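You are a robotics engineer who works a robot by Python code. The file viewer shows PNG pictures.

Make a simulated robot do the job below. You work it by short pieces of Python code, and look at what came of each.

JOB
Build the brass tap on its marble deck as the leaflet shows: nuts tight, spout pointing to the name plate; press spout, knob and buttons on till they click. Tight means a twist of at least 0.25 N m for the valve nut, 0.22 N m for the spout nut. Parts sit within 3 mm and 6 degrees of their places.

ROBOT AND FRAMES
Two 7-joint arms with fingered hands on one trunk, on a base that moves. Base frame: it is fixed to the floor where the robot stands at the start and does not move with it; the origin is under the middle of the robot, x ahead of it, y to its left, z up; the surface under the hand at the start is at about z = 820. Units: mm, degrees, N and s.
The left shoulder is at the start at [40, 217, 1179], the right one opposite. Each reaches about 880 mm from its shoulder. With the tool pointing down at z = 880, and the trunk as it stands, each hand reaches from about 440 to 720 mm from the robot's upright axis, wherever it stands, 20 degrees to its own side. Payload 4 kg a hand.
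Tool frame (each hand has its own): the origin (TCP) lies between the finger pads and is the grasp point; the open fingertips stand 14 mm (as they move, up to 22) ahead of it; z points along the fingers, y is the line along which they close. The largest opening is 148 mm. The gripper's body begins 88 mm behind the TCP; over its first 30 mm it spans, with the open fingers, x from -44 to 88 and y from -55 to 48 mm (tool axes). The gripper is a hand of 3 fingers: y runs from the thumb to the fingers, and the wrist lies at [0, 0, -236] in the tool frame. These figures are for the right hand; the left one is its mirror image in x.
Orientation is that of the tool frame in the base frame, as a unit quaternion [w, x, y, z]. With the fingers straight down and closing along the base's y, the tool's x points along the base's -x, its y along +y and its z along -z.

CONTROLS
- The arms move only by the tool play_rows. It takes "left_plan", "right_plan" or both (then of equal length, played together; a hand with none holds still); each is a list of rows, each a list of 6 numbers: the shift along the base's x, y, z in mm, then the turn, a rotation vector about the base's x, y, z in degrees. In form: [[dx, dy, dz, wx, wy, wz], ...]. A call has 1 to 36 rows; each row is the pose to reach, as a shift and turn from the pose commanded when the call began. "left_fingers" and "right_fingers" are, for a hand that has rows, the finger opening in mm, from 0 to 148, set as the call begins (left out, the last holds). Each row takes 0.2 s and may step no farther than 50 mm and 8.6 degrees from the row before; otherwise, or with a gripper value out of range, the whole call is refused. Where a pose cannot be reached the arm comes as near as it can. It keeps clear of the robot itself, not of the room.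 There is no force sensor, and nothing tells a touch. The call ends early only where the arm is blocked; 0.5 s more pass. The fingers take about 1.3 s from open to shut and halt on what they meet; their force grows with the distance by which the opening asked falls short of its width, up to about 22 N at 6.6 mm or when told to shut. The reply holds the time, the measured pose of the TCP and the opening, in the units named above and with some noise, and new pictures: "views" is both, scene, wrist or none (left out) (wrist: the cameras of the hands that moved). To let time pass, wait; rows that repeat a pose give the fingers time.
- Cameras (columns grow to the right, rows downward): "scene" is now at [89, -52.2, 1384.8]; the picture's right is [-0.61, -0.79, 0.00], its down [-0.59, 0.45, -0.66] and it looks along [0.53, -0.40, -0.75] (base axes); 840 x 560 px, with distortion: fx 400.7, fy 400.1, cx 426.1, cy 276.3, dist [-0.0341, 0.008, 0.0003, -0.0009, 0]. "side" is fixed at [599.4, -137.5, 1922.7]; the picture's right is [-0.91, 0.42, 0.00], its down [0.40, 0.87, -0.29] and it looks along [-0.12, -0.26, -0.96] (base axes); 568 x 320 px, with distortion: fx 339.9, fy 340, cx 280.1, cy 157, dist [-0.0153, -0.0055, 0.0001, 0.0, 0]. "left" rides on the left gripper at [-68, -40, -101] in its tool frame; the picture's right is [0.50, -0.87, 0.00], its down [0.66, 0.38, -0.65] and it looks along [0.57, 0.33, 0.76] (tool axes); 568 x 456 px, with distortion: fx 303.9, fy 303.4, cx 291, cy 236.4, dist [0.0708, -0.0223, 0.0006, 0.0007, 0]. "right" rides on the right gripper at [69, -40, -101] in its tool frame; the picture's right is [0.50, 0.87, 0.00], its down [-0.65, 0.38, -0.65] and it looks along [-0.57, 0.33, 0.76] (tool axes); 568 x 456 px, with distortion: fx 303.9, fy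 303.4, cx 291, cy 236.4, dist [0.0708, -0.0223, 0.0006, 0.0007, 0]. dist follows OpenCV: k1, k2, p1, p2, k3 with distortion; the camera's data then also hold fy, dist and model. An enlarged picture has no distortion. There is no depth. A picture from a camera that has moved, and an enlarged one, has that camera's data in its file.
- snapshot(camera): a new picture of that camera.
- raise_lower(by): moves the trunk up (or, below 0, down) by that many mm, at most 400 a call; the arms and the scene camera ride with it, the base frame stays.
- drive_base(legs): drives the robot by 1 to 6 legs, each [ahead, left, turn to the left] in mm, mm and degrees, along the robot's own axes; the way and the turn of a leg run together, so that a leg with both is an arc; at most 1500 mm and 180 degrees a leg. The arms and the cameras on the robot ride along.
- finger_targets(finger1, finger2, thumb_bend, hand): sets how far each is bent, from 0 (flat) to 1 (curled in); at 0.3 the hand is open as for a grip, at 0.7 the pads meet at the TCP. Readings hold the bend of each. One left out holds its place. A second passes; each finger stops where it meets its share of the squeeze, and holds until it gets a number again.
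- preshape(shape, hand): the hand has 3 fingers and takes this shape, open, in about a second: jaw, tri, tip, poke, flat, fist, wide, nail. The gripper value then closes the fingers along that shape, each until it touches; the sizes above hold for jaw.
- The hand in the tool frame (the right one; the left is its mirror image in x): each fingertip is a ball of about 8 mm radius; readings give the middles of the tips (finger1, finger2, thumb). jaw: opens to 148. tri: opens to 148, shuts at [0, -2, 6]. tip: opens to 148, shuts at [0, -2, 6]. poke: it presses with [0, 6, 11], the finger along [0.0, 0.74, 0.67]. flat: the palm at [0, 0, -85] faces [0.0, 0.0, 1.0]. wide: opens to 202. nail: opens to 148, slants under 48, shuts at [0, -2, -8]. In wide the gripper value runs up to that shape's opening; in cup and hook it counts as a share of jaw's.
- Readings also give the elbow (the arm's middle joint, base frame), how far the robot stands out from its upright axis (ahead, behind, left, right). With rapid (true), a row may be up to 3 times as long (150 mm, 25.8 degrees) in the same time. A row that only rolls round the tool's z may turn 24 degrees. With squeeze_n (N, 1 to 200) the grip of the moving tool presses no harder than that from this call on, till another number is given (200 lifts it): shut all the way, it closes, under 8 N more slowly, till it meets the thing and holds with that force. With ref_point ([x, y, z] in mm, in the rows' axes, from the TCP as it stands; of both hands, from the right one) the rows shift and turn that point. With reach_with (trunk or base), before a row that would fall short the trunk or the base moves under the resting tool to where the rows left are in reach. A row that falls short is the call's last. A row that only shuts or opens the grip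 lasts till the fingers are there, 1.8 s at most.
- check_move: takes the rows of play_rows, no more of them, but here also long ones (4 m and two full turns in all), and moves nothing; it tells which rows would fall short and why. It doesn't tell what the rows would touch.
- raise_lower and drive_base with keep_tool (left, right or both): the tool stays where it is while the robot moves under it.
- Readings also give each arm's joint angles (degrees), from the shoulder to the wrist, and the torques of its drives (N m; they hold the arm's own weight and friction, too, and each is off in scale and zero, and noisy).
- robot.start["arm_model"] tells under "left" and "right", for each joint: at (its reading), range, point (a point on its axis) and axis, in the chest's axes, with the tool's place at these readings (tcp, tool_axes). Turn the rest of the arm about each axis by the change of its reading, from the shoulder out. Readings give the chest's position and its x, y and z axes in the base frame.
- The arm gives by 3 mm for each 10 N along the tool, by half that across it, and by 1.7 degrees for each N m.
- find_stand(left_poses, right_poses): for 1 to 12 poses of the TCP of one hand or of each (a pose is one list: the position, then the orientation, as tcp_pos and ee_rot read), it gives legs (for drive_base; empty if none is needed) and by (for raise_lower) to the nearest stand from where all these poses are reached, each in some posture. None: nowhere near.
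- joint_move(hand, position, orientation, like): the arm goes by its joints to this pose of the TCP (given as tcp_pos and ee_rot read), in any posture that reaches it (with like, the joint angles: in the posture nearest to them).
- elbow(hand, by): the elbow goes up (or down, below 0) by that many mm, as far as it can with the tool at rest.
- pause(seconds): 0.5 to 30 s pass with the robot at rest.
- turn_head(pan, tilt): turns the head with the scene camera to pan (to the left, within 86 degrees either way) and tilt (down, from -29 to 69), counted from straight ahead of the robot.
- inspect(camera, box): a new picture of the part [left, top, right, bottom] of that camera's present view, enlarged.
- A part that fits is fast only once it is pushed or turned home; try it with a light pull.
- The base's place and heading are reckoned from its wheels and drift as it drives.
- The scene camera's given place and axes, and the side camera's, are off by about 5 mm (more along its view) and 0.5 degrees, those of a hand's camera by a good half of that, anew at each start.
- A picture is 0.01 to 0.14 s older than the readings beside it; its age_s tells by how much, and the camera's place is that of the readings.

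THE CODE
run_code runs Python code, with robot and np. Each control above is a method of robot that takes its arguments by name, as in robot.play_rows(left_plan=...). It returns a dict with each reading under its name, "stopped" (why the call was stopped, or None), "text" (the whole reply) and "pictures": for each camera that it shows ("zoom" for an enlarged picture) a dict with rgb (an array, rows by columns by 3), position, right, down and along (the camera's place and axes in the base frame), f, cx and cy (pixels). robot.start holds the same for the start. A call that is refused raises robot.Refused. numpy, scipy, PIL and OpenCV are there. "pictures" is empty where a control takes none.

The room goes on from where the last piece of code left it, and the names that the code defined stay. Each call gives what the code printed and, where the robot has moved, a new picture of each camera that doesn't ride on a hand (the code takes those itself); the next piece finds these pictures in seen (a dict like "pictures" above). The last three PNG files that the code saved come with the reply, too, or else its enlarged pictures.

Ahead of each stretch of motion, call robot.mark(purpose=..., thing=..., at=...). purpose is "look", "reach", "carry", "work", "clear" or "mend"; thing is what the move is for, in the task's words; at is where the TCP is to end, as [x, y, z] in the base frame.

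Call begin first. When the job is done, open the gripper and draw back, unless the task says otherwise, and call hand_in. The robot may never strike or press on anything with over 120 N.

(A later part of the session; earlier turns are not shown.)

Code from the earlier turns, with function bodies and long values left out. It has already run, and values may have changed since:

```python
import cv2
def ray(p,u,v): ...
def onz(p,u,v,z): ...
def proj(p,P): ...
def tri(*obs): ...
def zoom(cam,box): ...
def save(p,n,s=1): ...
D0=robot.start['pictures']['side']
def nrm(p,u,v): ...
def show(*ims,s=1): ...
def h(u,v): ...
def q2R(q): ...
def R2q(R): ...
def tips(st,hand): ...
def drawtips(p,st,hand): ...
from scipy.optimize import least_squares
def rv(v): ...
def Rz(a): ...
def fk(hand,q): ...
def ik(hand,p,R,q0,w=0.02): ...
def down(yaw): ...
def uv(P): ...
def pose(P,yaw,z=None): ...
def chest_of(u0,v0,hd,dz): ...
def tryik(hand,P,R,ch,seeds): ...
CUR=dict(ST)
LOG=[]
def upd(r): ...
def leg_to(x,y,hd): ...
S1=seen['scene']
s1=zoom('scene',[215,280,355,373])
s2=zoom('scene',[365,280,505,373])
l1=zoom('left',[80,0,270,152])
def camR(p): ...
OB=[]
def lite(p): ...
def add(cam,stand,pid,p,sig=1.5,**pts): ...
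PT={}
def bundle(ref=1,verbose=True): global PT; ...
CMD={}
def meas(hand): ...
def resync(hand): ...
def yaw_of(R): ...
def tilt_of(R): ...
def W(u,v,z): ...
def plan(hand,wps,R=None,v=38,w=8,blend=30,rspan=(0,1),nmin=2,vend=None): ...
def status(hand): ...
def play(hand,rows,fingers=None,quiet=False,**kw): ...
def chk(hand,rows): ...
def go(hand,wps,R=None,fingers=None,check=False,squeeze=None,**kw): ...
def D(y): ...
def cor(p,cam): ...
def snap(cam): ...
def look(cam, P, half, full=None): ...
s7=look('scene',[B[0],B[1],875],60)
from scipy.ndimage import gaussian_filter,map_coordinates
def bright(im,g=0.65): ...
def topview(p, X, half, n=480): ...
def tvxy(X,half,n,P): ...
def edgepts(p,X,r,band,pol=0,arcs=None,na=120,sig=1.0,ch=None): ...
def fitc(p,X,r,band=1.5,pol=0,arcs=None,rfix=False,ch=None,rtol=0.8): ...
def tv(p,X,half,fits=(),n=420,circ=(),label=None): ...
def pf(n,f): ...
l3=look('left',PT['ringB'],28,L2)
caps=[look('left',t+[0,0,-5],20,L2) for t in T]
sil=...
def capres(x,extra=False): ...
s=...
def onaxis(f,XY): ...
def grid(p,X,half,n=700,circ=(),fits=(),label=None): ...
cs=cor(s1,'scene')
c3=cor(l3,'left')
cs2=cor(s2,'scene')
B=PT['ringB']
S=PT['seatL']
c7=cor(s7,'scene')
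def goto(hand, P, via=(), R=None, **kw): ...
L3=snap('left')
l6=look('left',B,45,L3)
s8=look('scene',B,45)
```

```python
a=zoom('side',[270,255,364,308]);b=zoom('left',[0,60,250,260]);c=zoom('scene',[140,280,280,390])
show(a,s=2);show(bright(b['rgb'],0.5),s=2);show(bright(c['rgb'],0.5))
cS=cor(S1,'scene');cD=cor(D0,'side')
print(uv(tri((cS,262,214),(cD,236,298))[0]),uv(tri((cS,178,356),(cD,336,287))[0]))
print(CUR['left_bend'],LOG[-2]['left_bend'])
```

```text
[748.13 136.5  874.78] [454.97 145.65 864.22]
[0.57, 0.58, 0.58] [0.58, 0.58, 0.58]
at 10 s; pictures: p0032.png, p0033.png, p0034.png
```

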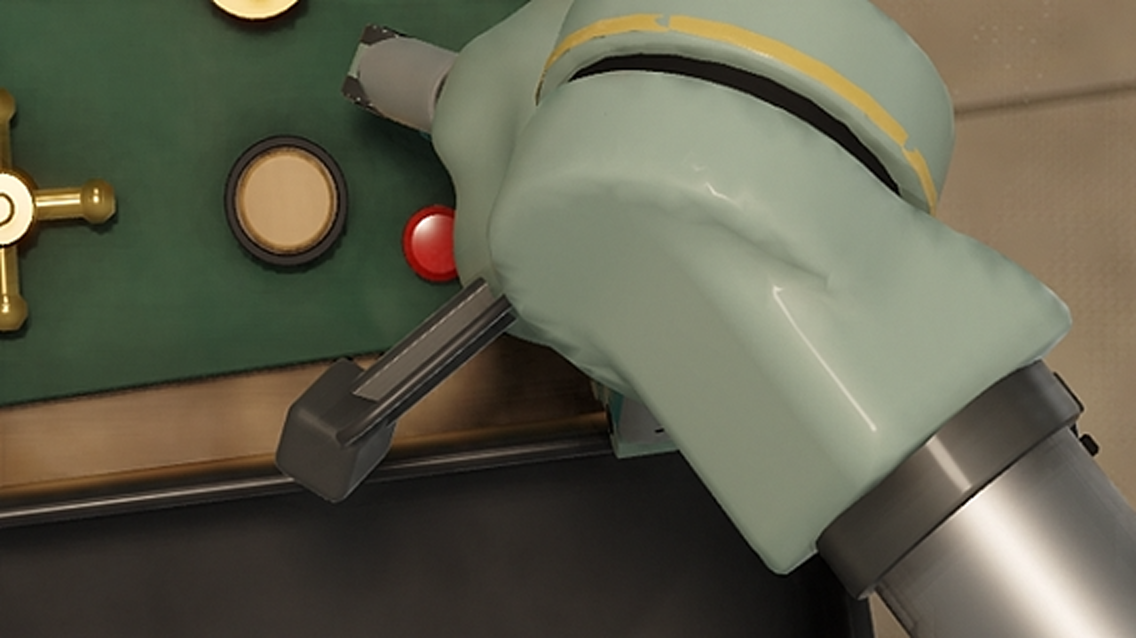

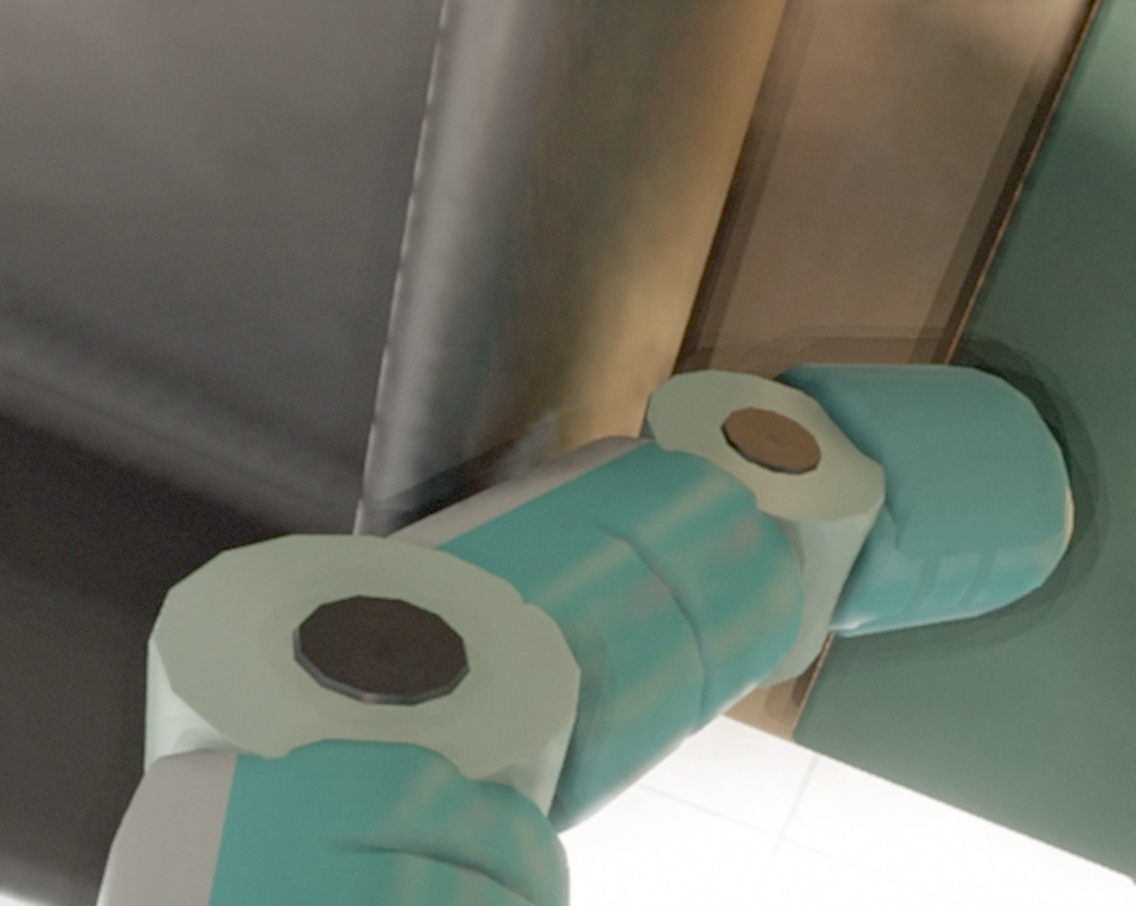

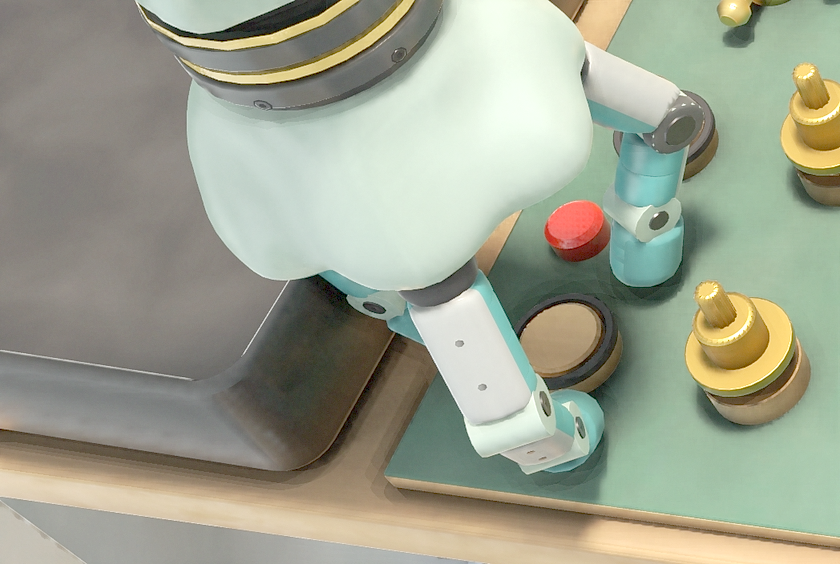

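```python
c6=cor(l6,'left');c8=cor(s8,'scene')
f6=fitc(c6,B,12,2,pol=-1);pf('B l6',f6)
f8=fitc(c8,B,12,1.5,pol=-1);pf('B s8',f8)
print(tri((c6,*f6['px']),(c8,*f8['px'])))
f3=fitc(cor(s1,'scene'),B,12,1.5,pol=-1);pf('B s1',f3)
Xr,e=tri((c6,*f6['px']),(cor(s1,'scene'),*f3['px']));print(Xr,e)
pT,RT=meas('left')
def cap2(x):
    rad,z,rho,tl,ox,oy=x;out=[]
    for i,ang in enumerate((150,30,-90)):
        e=np.array([np.cos(np.radians(ang)),np.sin(np.radians(ang)),0]);C=e*rad+[ox,oy,z];ax=-(np.array([0,0,1.])*np.cos(np.radians(tl))-e*np.sin(np.radians(tl)))
        S=C+np.linspace(0,25,60)[:,None]*ax;S=pT+S@RT.T
        lst=[(cor(caps[i],'left'),s) for s in sil[i]] if False else []
        pts=[[(60,117),(185,122),(222,138),(262,178),(292,240),(300,295),(288,345),(250,388),(185,420),(100,432)],[(453,850),(453,765),(462,730),(490,703),(530,682),(567,675),(605,683),(645,703),(672,730),(682,765),(682,850)],[(1100,170),(1015,134),(950,138),(905,160),(860,205),(836,260),(830,305),(845,355),(880,400),(950,445)]][i]
        lst+=[(c6,h(*s)) for s in pts]
        if i==2: lst+=[(c8,s) for s in [(486,165),(485,190),(494,210),(520,220),(550,215),(567,198),(571,165)]]
        if i==1: lst+=[(c8,s) for s in [(440,340),(465,349),(478,372),(477,395),(462,420),(440,433)]]
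        for c,s in lst:
            o,d=ray(c,*s);out.append(np.linalg.norm(np.cross(S-o,d),axis=1).min()-rho)
    return np.array(out)
s=least_squares(cap2,[33,10,10.3,36,0,0]);print(s.x,s.fun.round(1))
print('cap centre',pT+RT@np.array([s.x[4],s.x[5],s.x[1]]))
```

```text
B l6 X [494.81 -71.28 836.9 ] uv [492.91  83.4 ] r 12.87 n 71 mad 0.087
B s8 X [496.95 -70.47 836.9 ] uv [494.7   84.82] r 12.04 n 99 mad 0.042
(array([495.93, -71.1 , 838.5 ]), [0.04922858262178624, 0.049228582621780155])
B s1 X [497.08 -70.45 836.9 ] uv [494.82  84.88] r 12.04 n 120 mad 0.038
[496.   -71.1  838.58] [0.0698248458534655, 0.06982484585348396]
[34.09  8.49 10.53 36.84 -1.58  0.52] [ 1.   0.9  1.   0.6  0.2  0.3  0.2 -0.4 -0.7 -1.4 -0.2  0.2  0.5  0.  -0.2 -0.2 -0.4 -0.2  0.2 -0.1 -0.4  0.3  0.4  0.1  0.4  1.2  0.5 -2.3 -0.5
 -0.4 -0.4 -0.3 -0.1  0.2  0.2  0.2  1.   0.6 -0.1  0.1 -0.6 -0.1  0.2 -1.3]
cap centre [496.94 -70.02 841.12]
at 10 s; pictures: none, as the robot has not moved
```

```python
f6=fitc(c6,B,12,1.5,ch=[-1,-1,0],rtol=0.3);pf('B l6',f6)
add('left',1,'l3',l6,1.5,ringB=f6['px'])
r=go('left',[CMD['left'][0]+[0.2,0,-1],CMD['left'][0]+[0.2,0,-4.5]],D(35),fingers=38,w=6)
L4=snap('left');l7=look('left',B,45,L4);s9=look('scene',B,45)
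c7=cor(l7,'left');f7=fitc(c7,B,12,1.5,ch=[-1,-1,0],rtol=0.3);pf('B l7',f7)
show(bright(l7['rgb']),s=2);show(s9);show(np.hstack([tv(c6,B,20,[f6]),tv(c7,B,20,[f7])]))
```

```text
B l6 X [495.52 -71.22 836.9 ] uv [493.57  83.67] r 12.27 n 54 mad 0.128
t=11.7 left p=[496.3 -70.5 845.6] err=[-0.62  1.42  2.4 ] yaw'=34.9 tilt=[-0.08 -0.24] w=38.5 q=[  87.   70. -108.  128. -130.   88.  -20.] elbow_uv=[ 337.  304. 1164.]
   tips=[[-23.4, 13.1, 6.1], [24.4, 13.9, 5.6], [0.7, -26.8, 5.6]] tq=[11.39, -0.11, 5.56, 1.11, 0.01, -0.24, 0.03]
B l7 X [495.27 -71.61 836.9 ] uv [493.45  83.22] r 12.25 n 112 mad 0.045
at 12 s; pictures: scene, side, p0035.png, p0036.png, p0037.png
```

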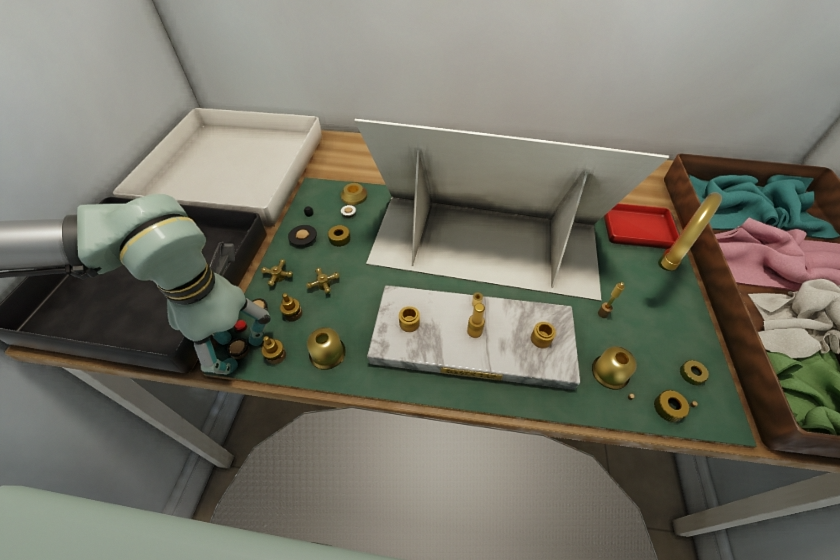

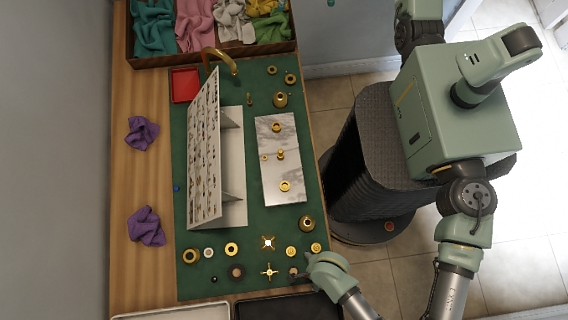

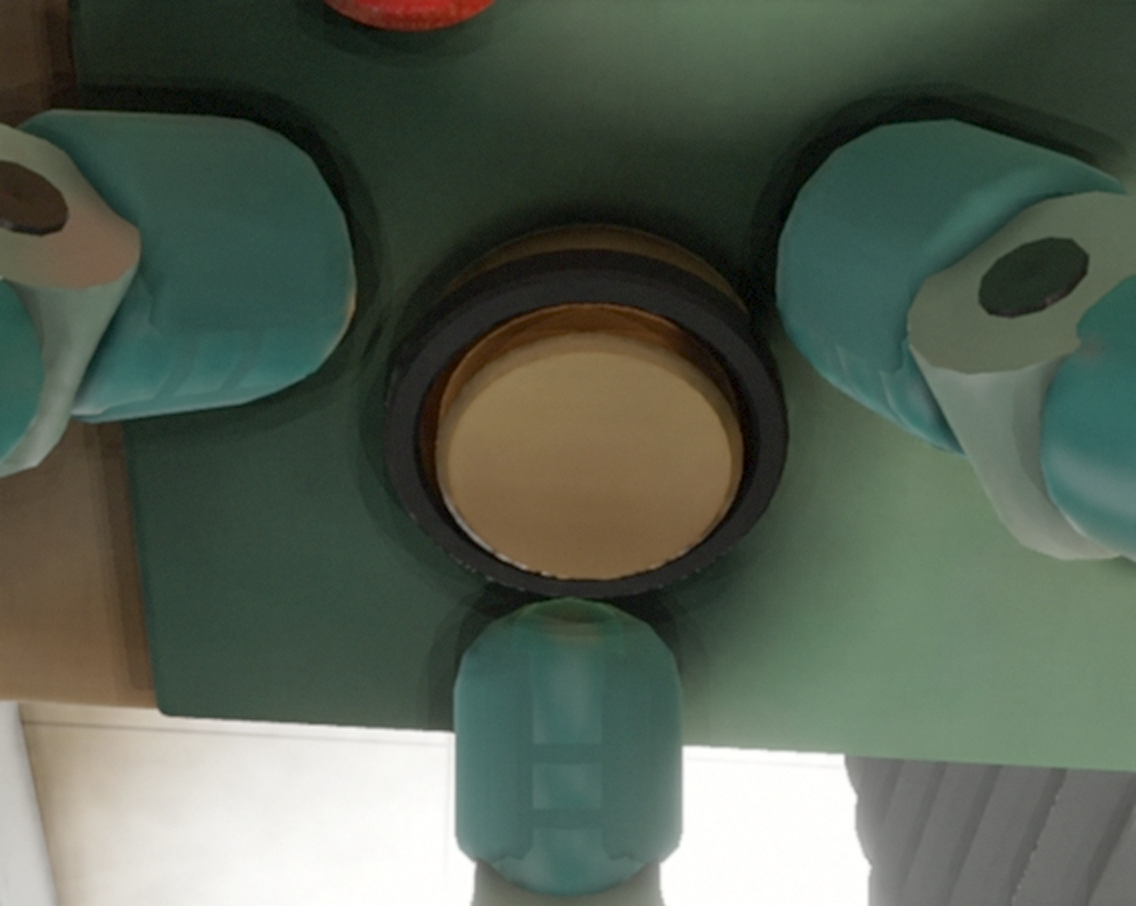

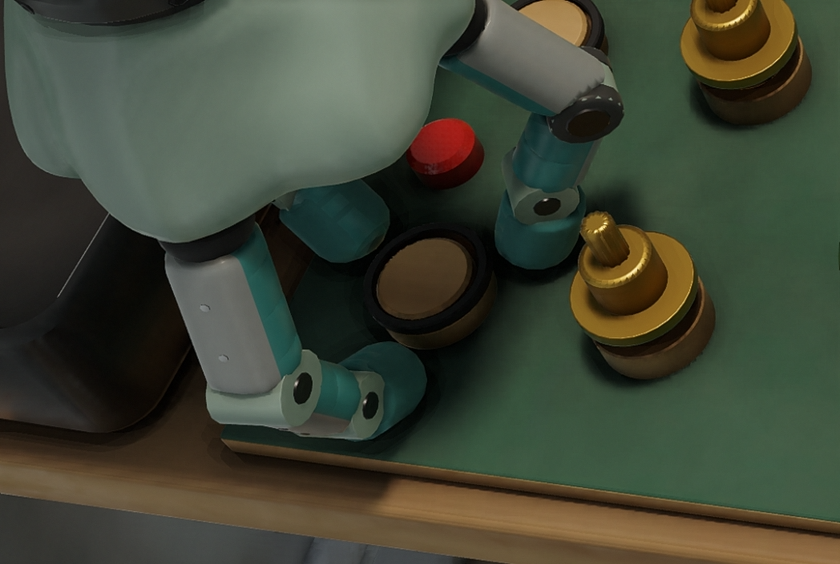

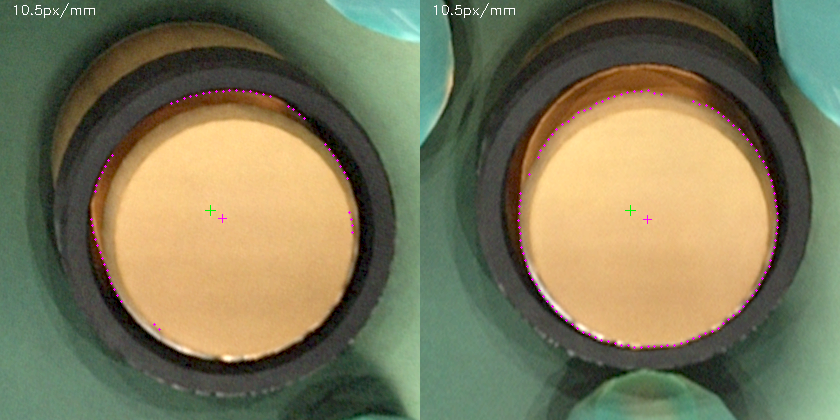

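```python
OB.pop()
add('left',1,'l4',l7,1.5,ringB=f7['px'])
def grip(hand,w,sq=None,n=1):
    return play(hand,np.zeros((n,6)),w,**({} if sq is None else {'squeeze_n':sq}))
r=grip('left',0,6)
L5=snap('left');l8=look('left',B,45,L5);s10=look('scene',B,45)
show(bright(l8['rgb']),s=2);show(bright(s10['rgb'][130:450,260:640]),s=3)
```

```text
t=13.0 left p=[496.2 -70.5 845.6] err=[-0.72  1.42  2.4 ] yaw'=35.0 tilt=[-0.1  -0.13] w=28.1 q=[  87.   70. -108.  128. -130.   88.  -20.] elbow_uv=[ 339.  302. 1162.]
   tips=[[-17.6, 9.3, 6.1], [19.1, 10.6, 5.0], [0.7, -21.6, 6.0]] tq=[10.65, 0.43, 5.64, 1.6, -0.09, -0.27, 0.09]
at 13 s; pictures: scene, side, p0038.png, p0039.png
```

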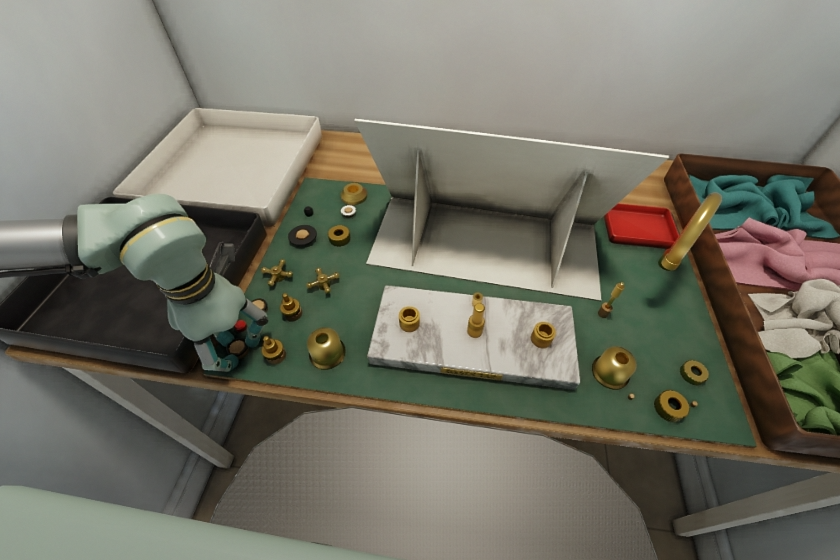

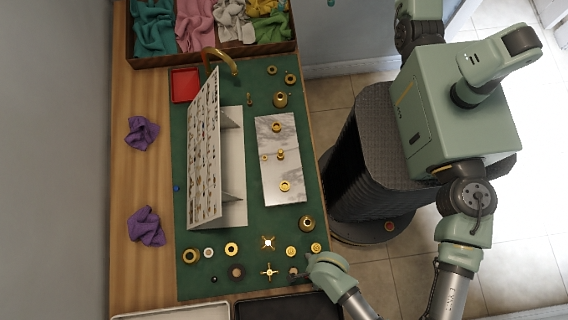

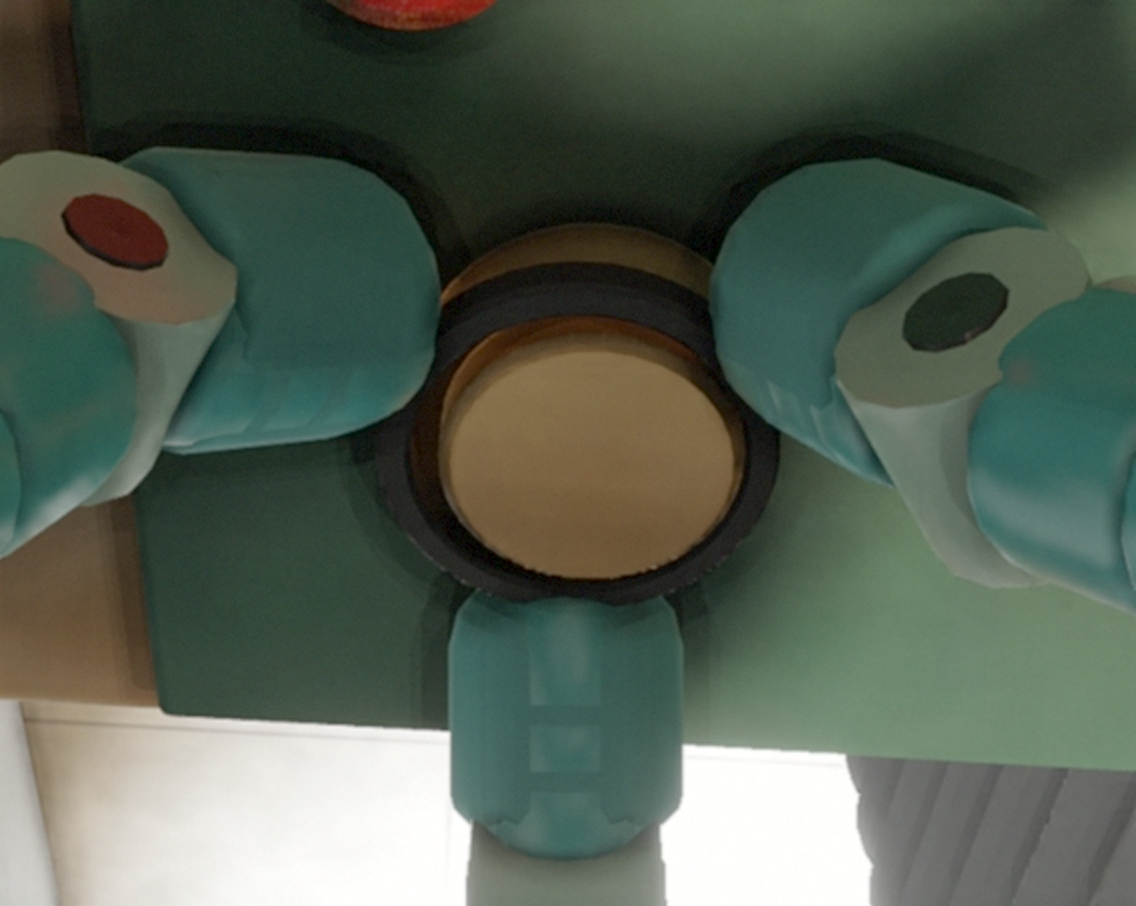

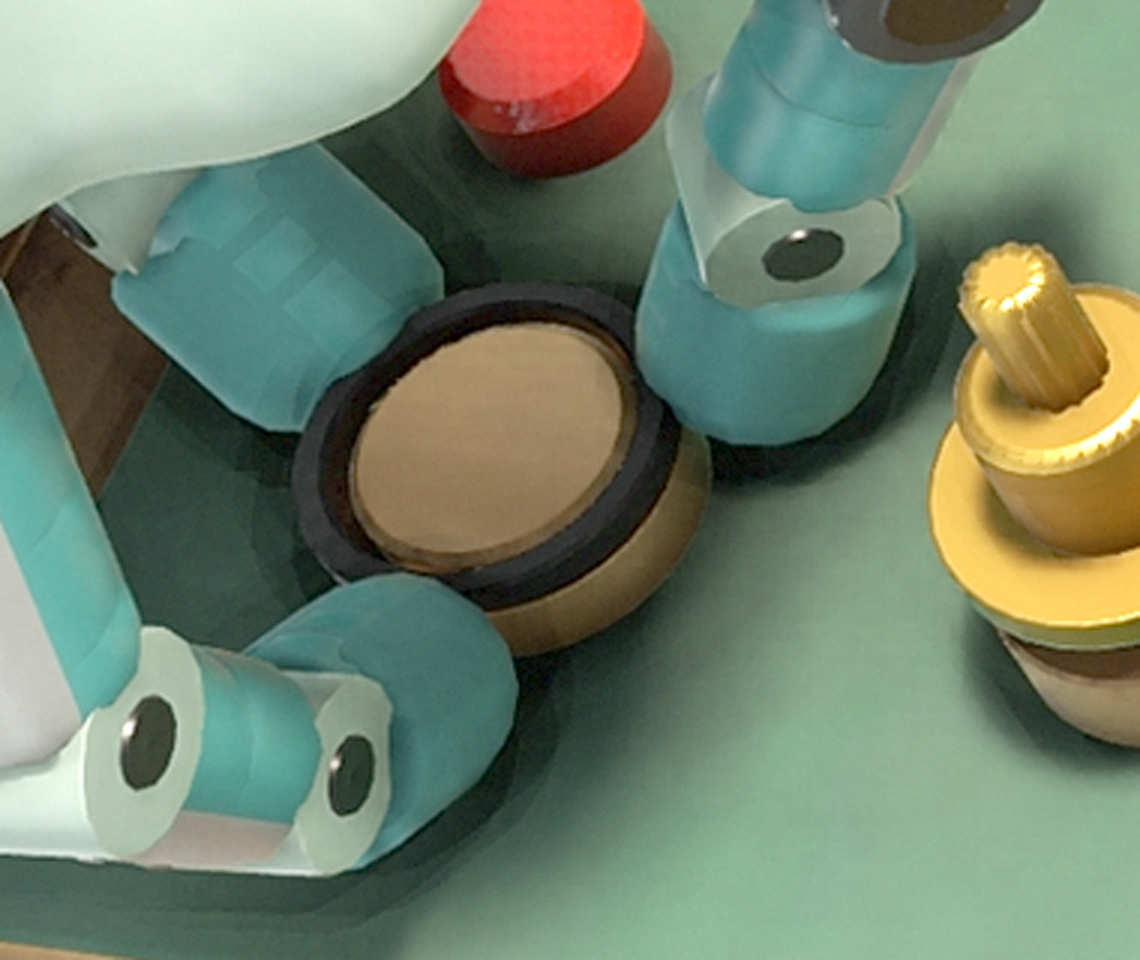

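```python
robot.mark(purpose='carry',thing='first O-ring to the left valve seat',at=[486,-339,890])
r=go('left',[CMD['left'][0]+[0,0,30]],v=9)
def tcp(hand): return meas(hand)[0]
L6=snap('left');l9=look('left',tcp('left')-[0,0,10],35,L6);s11=look('scene',tcp('left')-[0,0,10],45)
show(bright(l9['rgb']),s=2);show(bright(s11['rgb'][130:450,230:610]),s=3)
```

```text
t=14.4 left p=[497.4 -70.4 874.1] err=[0.48 1.52 0.9 ] yaw'=35.0 tilt=[-0.1  -0.13] w=29.3 q=[  91.   71. -106.  129. -127.   93.  -23.] elbow_uv=[ 333.  306. 1174.]
   tips=[[-16.5, 10.4, 5.1], [19.2, 11.1, 5.7], [0.2, -20.8, 4.8]] tq=[11.08, -0.27, 6.06, 1.17, 0.01, -0.2, 0.03]
at 14 s; pictures: scene, side, p0040.png, p0041.png
```

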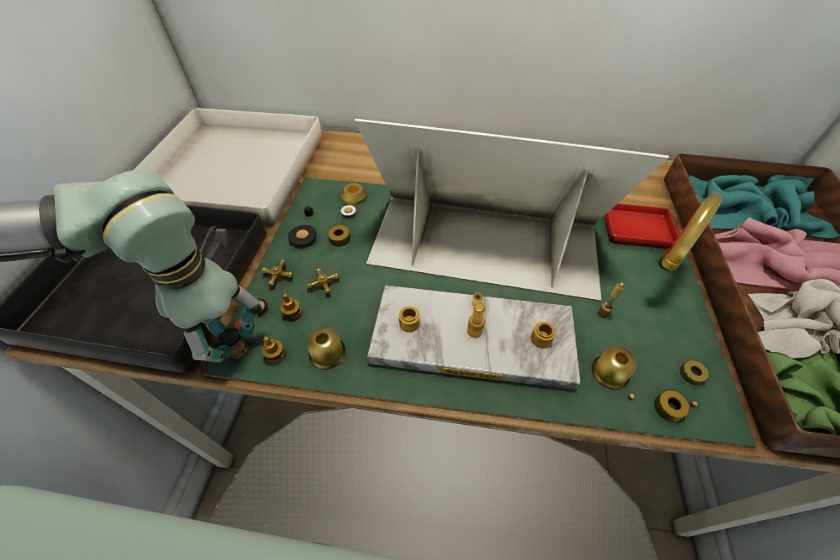

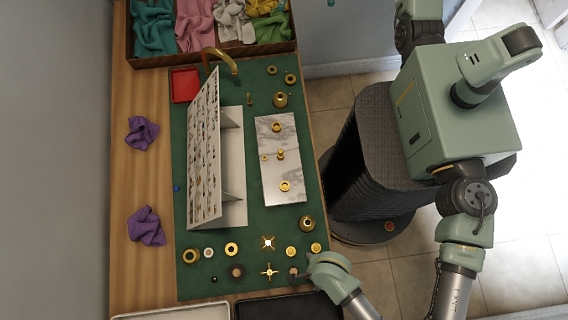

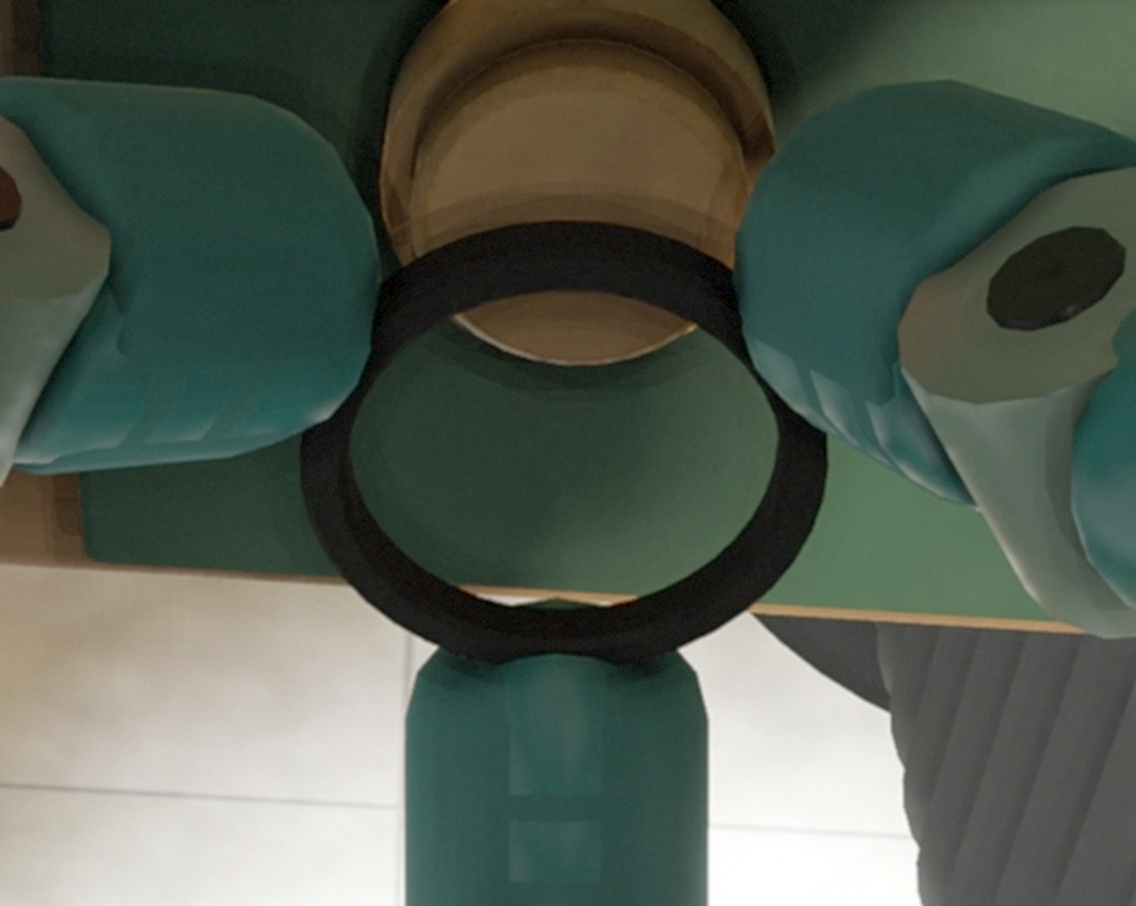

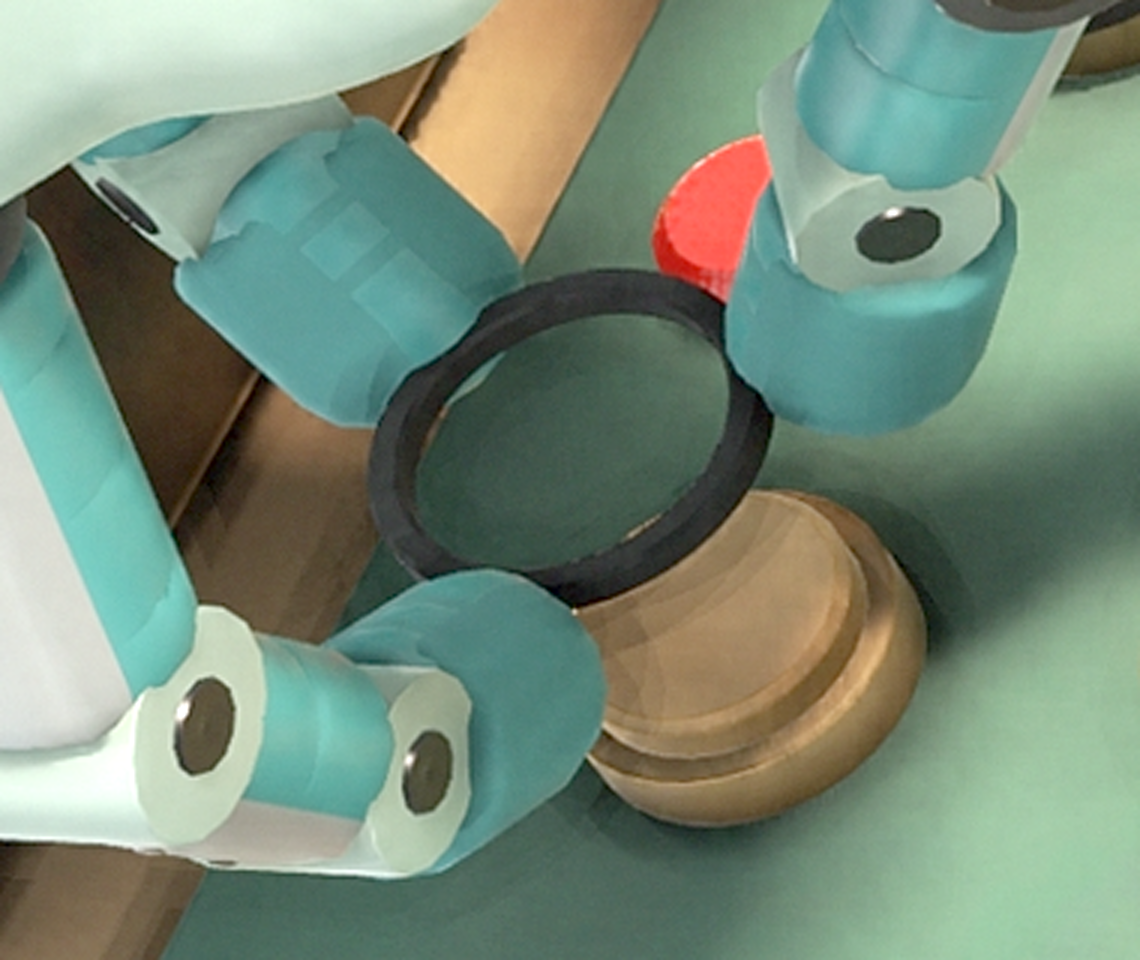

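```python
def fingermask(p):
    im=cv2.GaussianBlur(p['rgb'],(0,0),2).astype(np.float32);R_,G_,B_=im[...,0],im[...,1],im[...,2]
    m=(G_>R_*1.35+2)&(B_>R_+0.72*(G_-R_))
    m=cv2.morphologyEx(m.astype(np.uint8),cv2.MORPH_OPEN,np.ones((5,5),np.uint8))
    return m
def circpts(X,tl,r,dz,an):
    Rt=rv(np.radians([-tl[1],tl[0],0.]))
    return X+np.stack([r*np.cos(an),r*np.sin(an),dz+0*an],1)@Rt.T
def fitpart(pics,circles,X,tl=(0,0),bands=(1.5,0.8,0.4,0.3),fixtilt=False,fixz=False,mask=True,tprior=30,ret=False):
    # circles: (r, dz, side, pol); side: 'all','near','far' or (centre deg from the camera azimuth, half width); pol: +1 brighter outside, -1 darker outside, 0 any
    X=np.array(X,float);tl=np.array(tl,float);prep=[]
    for p in pics:
        im=gaussian_filter(np.sqrt(p['rgb'].astype(np.float32)+4),(1.1,1.1,0))
        sc=p['f']/((X-p['position'])@p['along']);k=int(2*round(sc*0.6)+1)
        prep.append((im,cv2.dilate(fingermask(p),np.ones((k,k),np.uint8)) if mask else np.zeros(im.shape[:2],np.uint8),sc))
    for band in bands:
        E=[]
        for ip,p in enumerate(pics):
            im,m,sc=prep[ip];az=np.arctan2(*(p['position']-X)[1::-1])
            for ic,c in enumerate(circles):
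                r,dz,side,pol=c[:4]
                if len(c)>4 and ip not in c[4]: continue
                c0,hw={'all':(0,180),'near':(0,85),'far':(180,85)}.get(side,side)
                an=az+np.radians(np.arange(c0-hw,c0+hw,4.))
                a=proj(p,circpts(X,tl,r,dz,an));t=proj(p,circpts(X,tl,r,dz,an+0.01))-a;n=np.stack([t[:,1],-t[:,0]],1);n/=np.linalg.norm(n,axis=1)[:,None]
                n*=np.sign(((proj(p,circpts(X,tl,r+0.1,dz,an))-a)*n).sum(1))[:,None]
                ds=np.arange(-band*sc-1,band*sc+1.01,0.25);q=a[:,None,:]+n[:,None,:]*ds[None,:,None]
                I=np.stack([map_coordinates(im[...,ch],[q[...,1],q[...,0]],order=3,mode='nearest',prefilter=False) for ch in range(3)],-1);G=np.gradient(I,axis=1)*4
                g=np.linalg.norm(G,axis=2) if pol==0 else pol*G.sum(2)/1.7
                k=g.argmax(1);gm=g.max(1);e=q[np.arange(len(an)),k]
                ins=(e[:,0]>2)&(e[:,1]>2)&(e[:,0]<im.shape[1]-3)&(e[:,1]<im.shape[0]-3)
                ok=(k>0)&(k<len(ds)-1)&ins&(gm>max(0.05,0.2*np.percentile(gm,75)))
                ok[ok]&=m[e[ok,1].astype(int),e[ok,0].astype(int)]==0
                if ok.any(): E.append((ip,r,dz,an[ok],e[ok],n[ok],ic))
        X0=X.copy();t0=tl.copy()
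        def un(x): return (np.r_[x[:2],X0[2]] if fixz else x[:3]),(t0 if fixtilt else x[3:5])
        def f(x):
            Xx,tt=un(x)
            return np.concatenate([((proj(pics[ip],circpts(Xx,tt,r,dz,an))-e)*n).sum(1)/prep[ip][2] for ip,r,dz,an,e,n,ic in E]+[(x[3:5]-t0)/tprior*0.1,(x[:3]-X0)*0.005])
        s=least_squares(f,np.r_[X,tl],loss='cauchy',f_scale=max(0.08,band/6));X,tl=un(s.x)
    res=s.fun[:-5];o=0;bias=[]
    for ip,r,dz,an,e,n,ic in E: bias.append((ip,ic,len(an),round(-float(np.median(res[o:o+len(an)])),2)));o+=len(an)
    return dict(X=np.array(X),tl=np.array(tl),mad=float(np.median(np.abs(res))),E=E,pics=pics,circles=circles,bias=bias)
def pp(n,f): print(n,'X',f['X'],'uv',uv(f['X'])[:2],'tilt',f['tl'],'mad %.3f'%f['mad'],f['bias'])
def overlay(p,fits,half=26,n=640,ctr=None,g=0.6):
    X=fits[0]['X'] if ctr is None else np.array(ctr);c=proj(p,X);sc=p['f']/((X-p['position'])@p['along']);k=n/2/(half*sc)
    A=np.array([[k,0,n/2-k*c[0]],[0,k,n/2-k*c[1]]]);im=bright(cv2.warpAffine(p['rgb'],A,(n,n),flags=cv2.INTER_CUBIC),g).copy()
    T=lambda q:np.round((q*k+A[:,2])*8).astype(int)
    for j,f in enumerate(fits):
        for c_ in f['circles']:
            for q in T(proj(p,circpts(f['X'],f['tl'],c_[0],c_[1],np.radians(np.arange(0,360,8.))))): cv2.circle(im,tuple(int(v) for v in q),8,[(0,255,255),(80,120,255),(255,255,255)][j%3],-1,cv2.LINE_AA,3)
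        for e in f.get('E',[]):
            if f['pics'][e[0]] is p:
                for q in T(e[4]): cv2.circle(im,tuple(int(v) for v in q),8,(255,0,255),-1,cv2.LINE_AA,3)
    return im
def intool(hand,X):
    p,R=meas(hand);return R.T@(np.array(X)-p)
RING=[(15.6,-1.2,'near',1),(15.6,1.2,'far',1),(13.3,1.2,'near',-1),(13.3,-1.2,'far',-1)]
pics=[cor(l9,'left'),cor(s11,'scene')]
f=fitpart(pics,RING,tcp('left')+[-1,-1,-10],bands=(2.5,1.5,0.8,0.4));pp('ring',f);print(intool('left',f['X']))
show(np.hstack([overlay(p,[f]) for p in pics]))
S=PT['seatL']
r=goto('left',[S[0],S[1],902],via=[tcp('left')+[0,0,48],[S[0],S[1]+25,925]],R=D(-10),blend=35,rspan=(0.12,0.9))
L7=snap('left');l10=look('left',S+[0,0,5],32,L7);s12=look('scene',S,45)
show(np.hstack([bright(l10['rgb']),bright(s12['rgb'][55:508,170:670])]),s=2)
```

```text
ring X [497.77 -70.07 865.77] uv [495.36  85.45] tilt [-2.48 -0.18] mad 0.100 [(0, 0, 3, 0.51), (0, 1, 11, 0.36), (0, 2, 37, -0.03), (0, 3, 41, -0.03), (1, 0, 21, -0.04), (1, 1, 17, -0.08), (1, 2, 12, -0.28), (1, 3, 30, -0.16)]
[-0.47  0.22  8.32]
t=17.7 left p=[ 485.8 -340.1  903.5] err=[0.7  0.41 2.4 ] yaw'=-10.0 tilt=[-0.08  0.14] w=27.8 q=[  95.   25. -103.  114. -118.   93.  -39.] elbow_uv=[ 527.   98. 1199.]
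   tips=[[-16.4, 10.1, 6.0], [20.4, 9.2, 4.5], [0.2, -20.4, 5.8]] tq=[17.52, 0.1, 6.15, 0.58, -0.13, -0.31, 0.09]
at 18 s; pictures: scene, side, p0042.png
```

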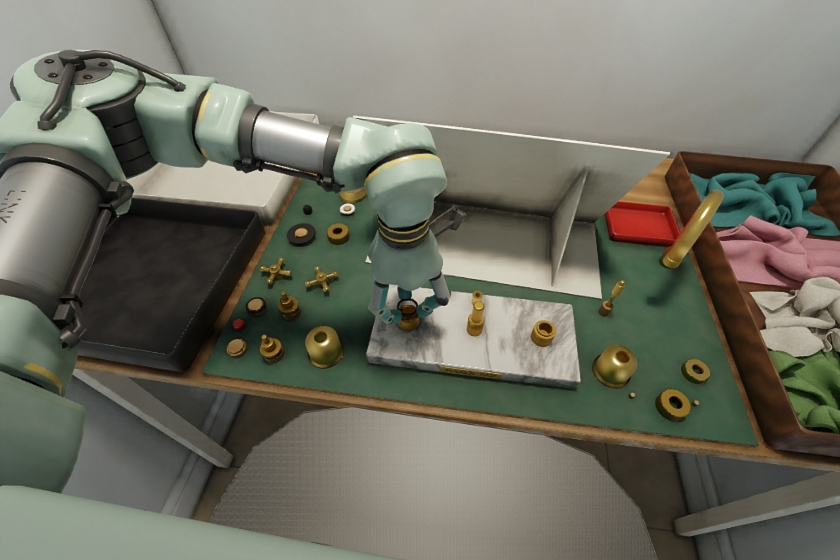

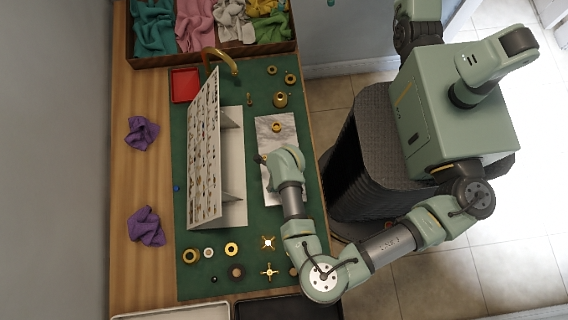

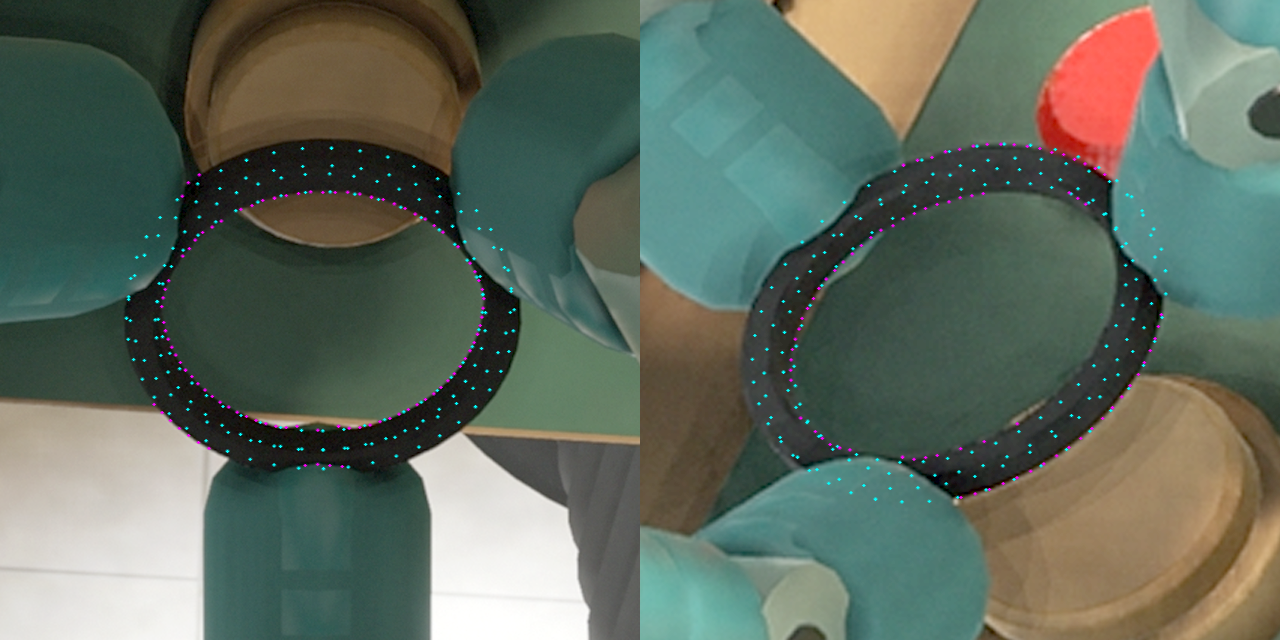

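```python
RING=[(15.75,-1.35,'near',1),(15.75,1.35,'far',1),(13.2,1.35,'near',-1),(13.2,-1.35,'far',-1)]
SEAT=[(16,-3,'far',0),(16,-3,'near',0),(9.75,-0.5,'far',1),(10.3,0,'near',1)]
pics=[cor(l10,'left'),cor(s12,'scene')]
pT,RT=meas('left')
f=fitpart(pics,RING,pT+RT@np.array([-0.5,0.2,8.3]),bands=(1.5,0.8,0.4));pp('ring',f);print(intool('left',f['X']))
g=fitpart(pics,SEAT,S,fixtilt=True,bands=(1.5,0.8,0.4));pp('seat',g)
show(np.hstack([overlay(p,[f,g],ctr=S+[0,0,5],half=30,n=900) for p in pics]))
```

```text
ring X [ 485.39 -338.46  894.83] uv [ 565.63 -173.88] tilt [ 1.86 -1.83] mad 0.148 [(0, 0, 20, -0.01), (0, 1, 23, -0.02), (0, 2, 14, -0.07), (0, 3, 35, 0.08), (1, 0, 12, 0.18), (1, 1, 29, 0.03), (1, 2, 42, -0.08), (1, 3, 42, -0.12)]
[1.1  1.25 8.68]
seat X [ 485.16 -338.53  881.06] uv [ 565.42 -174.01] tilt [0. 0.] mad 0.229 [(0, 0, 31, 0.28), (0, 1, 26, -0.23), (0, 2, 39, -0.03), (0, 3, 21, 0.18), (1, 0, 29, -0.18), (1, 1, 23, 0.21), (1, 2, 20, -0.32), (1, 3, 21, -0.08)]
at 18 s; pictures: p0044.png
```

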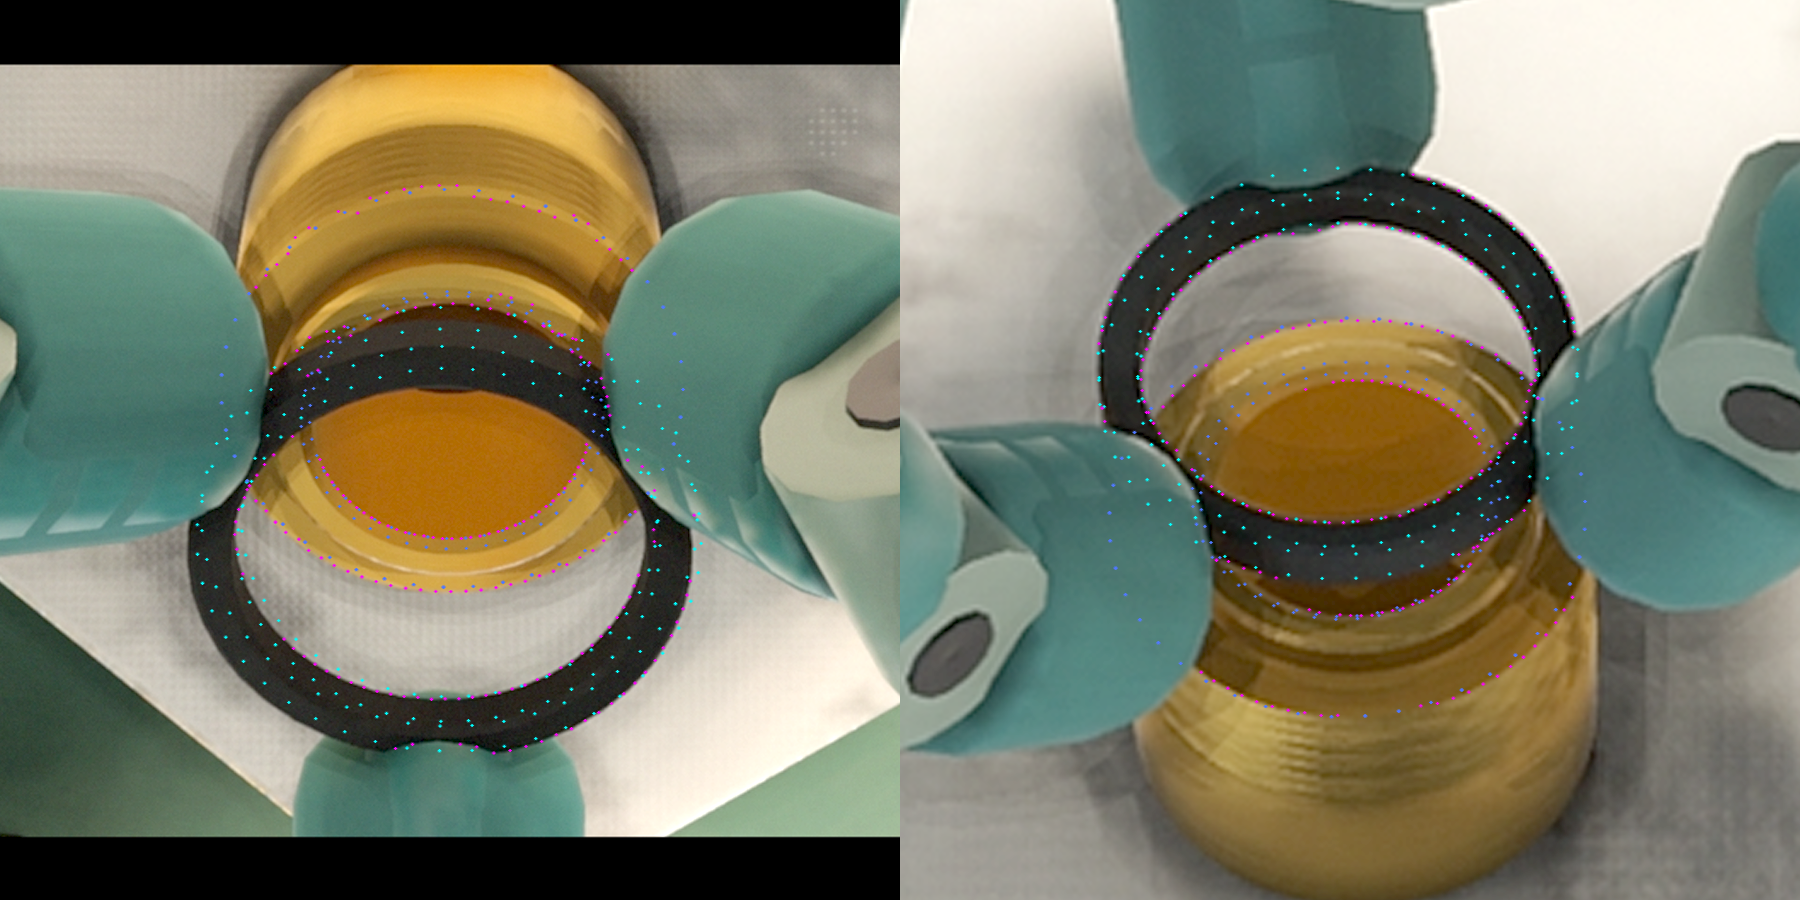

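```python
def center_obs(name,f,cams,pids,sig=1.5):
    # per-camera centre of a fitted part, for the adjustment
    for p,cam,pid,raw in zip(f['pics'],cams,pids,f['raw']):
        g=fitpart([p],f['circles'],f['X'],f['tl'],bands=(0.8,0.4),fixtilt=True,fixz=True);add(cam,STAND,pid,raw,sig,**{name:proj(p,g['X'])})
STAND=1
g['raw']=[l10,s12];center_obs('seatL',g,['left','scene'],['l7','s7'])
d=g['X']-f['X']
r=go('left',[CMD['left'][0]+[d[0],d[1],-6],CMD['left'][0]+[d[0],d[1],-14.5]],v=3.5)
def two(hand,P,half=32,sh=45):
    a=look(hand,P,half);b=look('scene',P,sh);return [cor(a,hand),cor(b,'scene')],[a,b]
def plain(pics,P,half=30,n=900): show(np.hstack([overlay(p,[],ctr=P,half=half,n=n) for p in pics]))
pics,raw=two('left',S);plain(pics,S)
```

```text
t=19.2 left p=[ 485.  -340.6  889.7] err=[ 0.13 -0.02  3.1 ] yaw'=-10.1 tilt=[-0.08  0.14] w=27.8 q=[  93.   25. -104.  113. -120.   92.  -39.] elbow_uv=[ 526.   97. 1191.]
   tips=[[-17.4, 9.0, 6.1], [18.9, 11.3, 5.2], [0.2, -20.4, 5.8]] tq=[16.76, -0.52, 5.86, 0.12, -0.11, -0.21, 0.09]
at 19 s; pictures: scene, side, p0045.png
```

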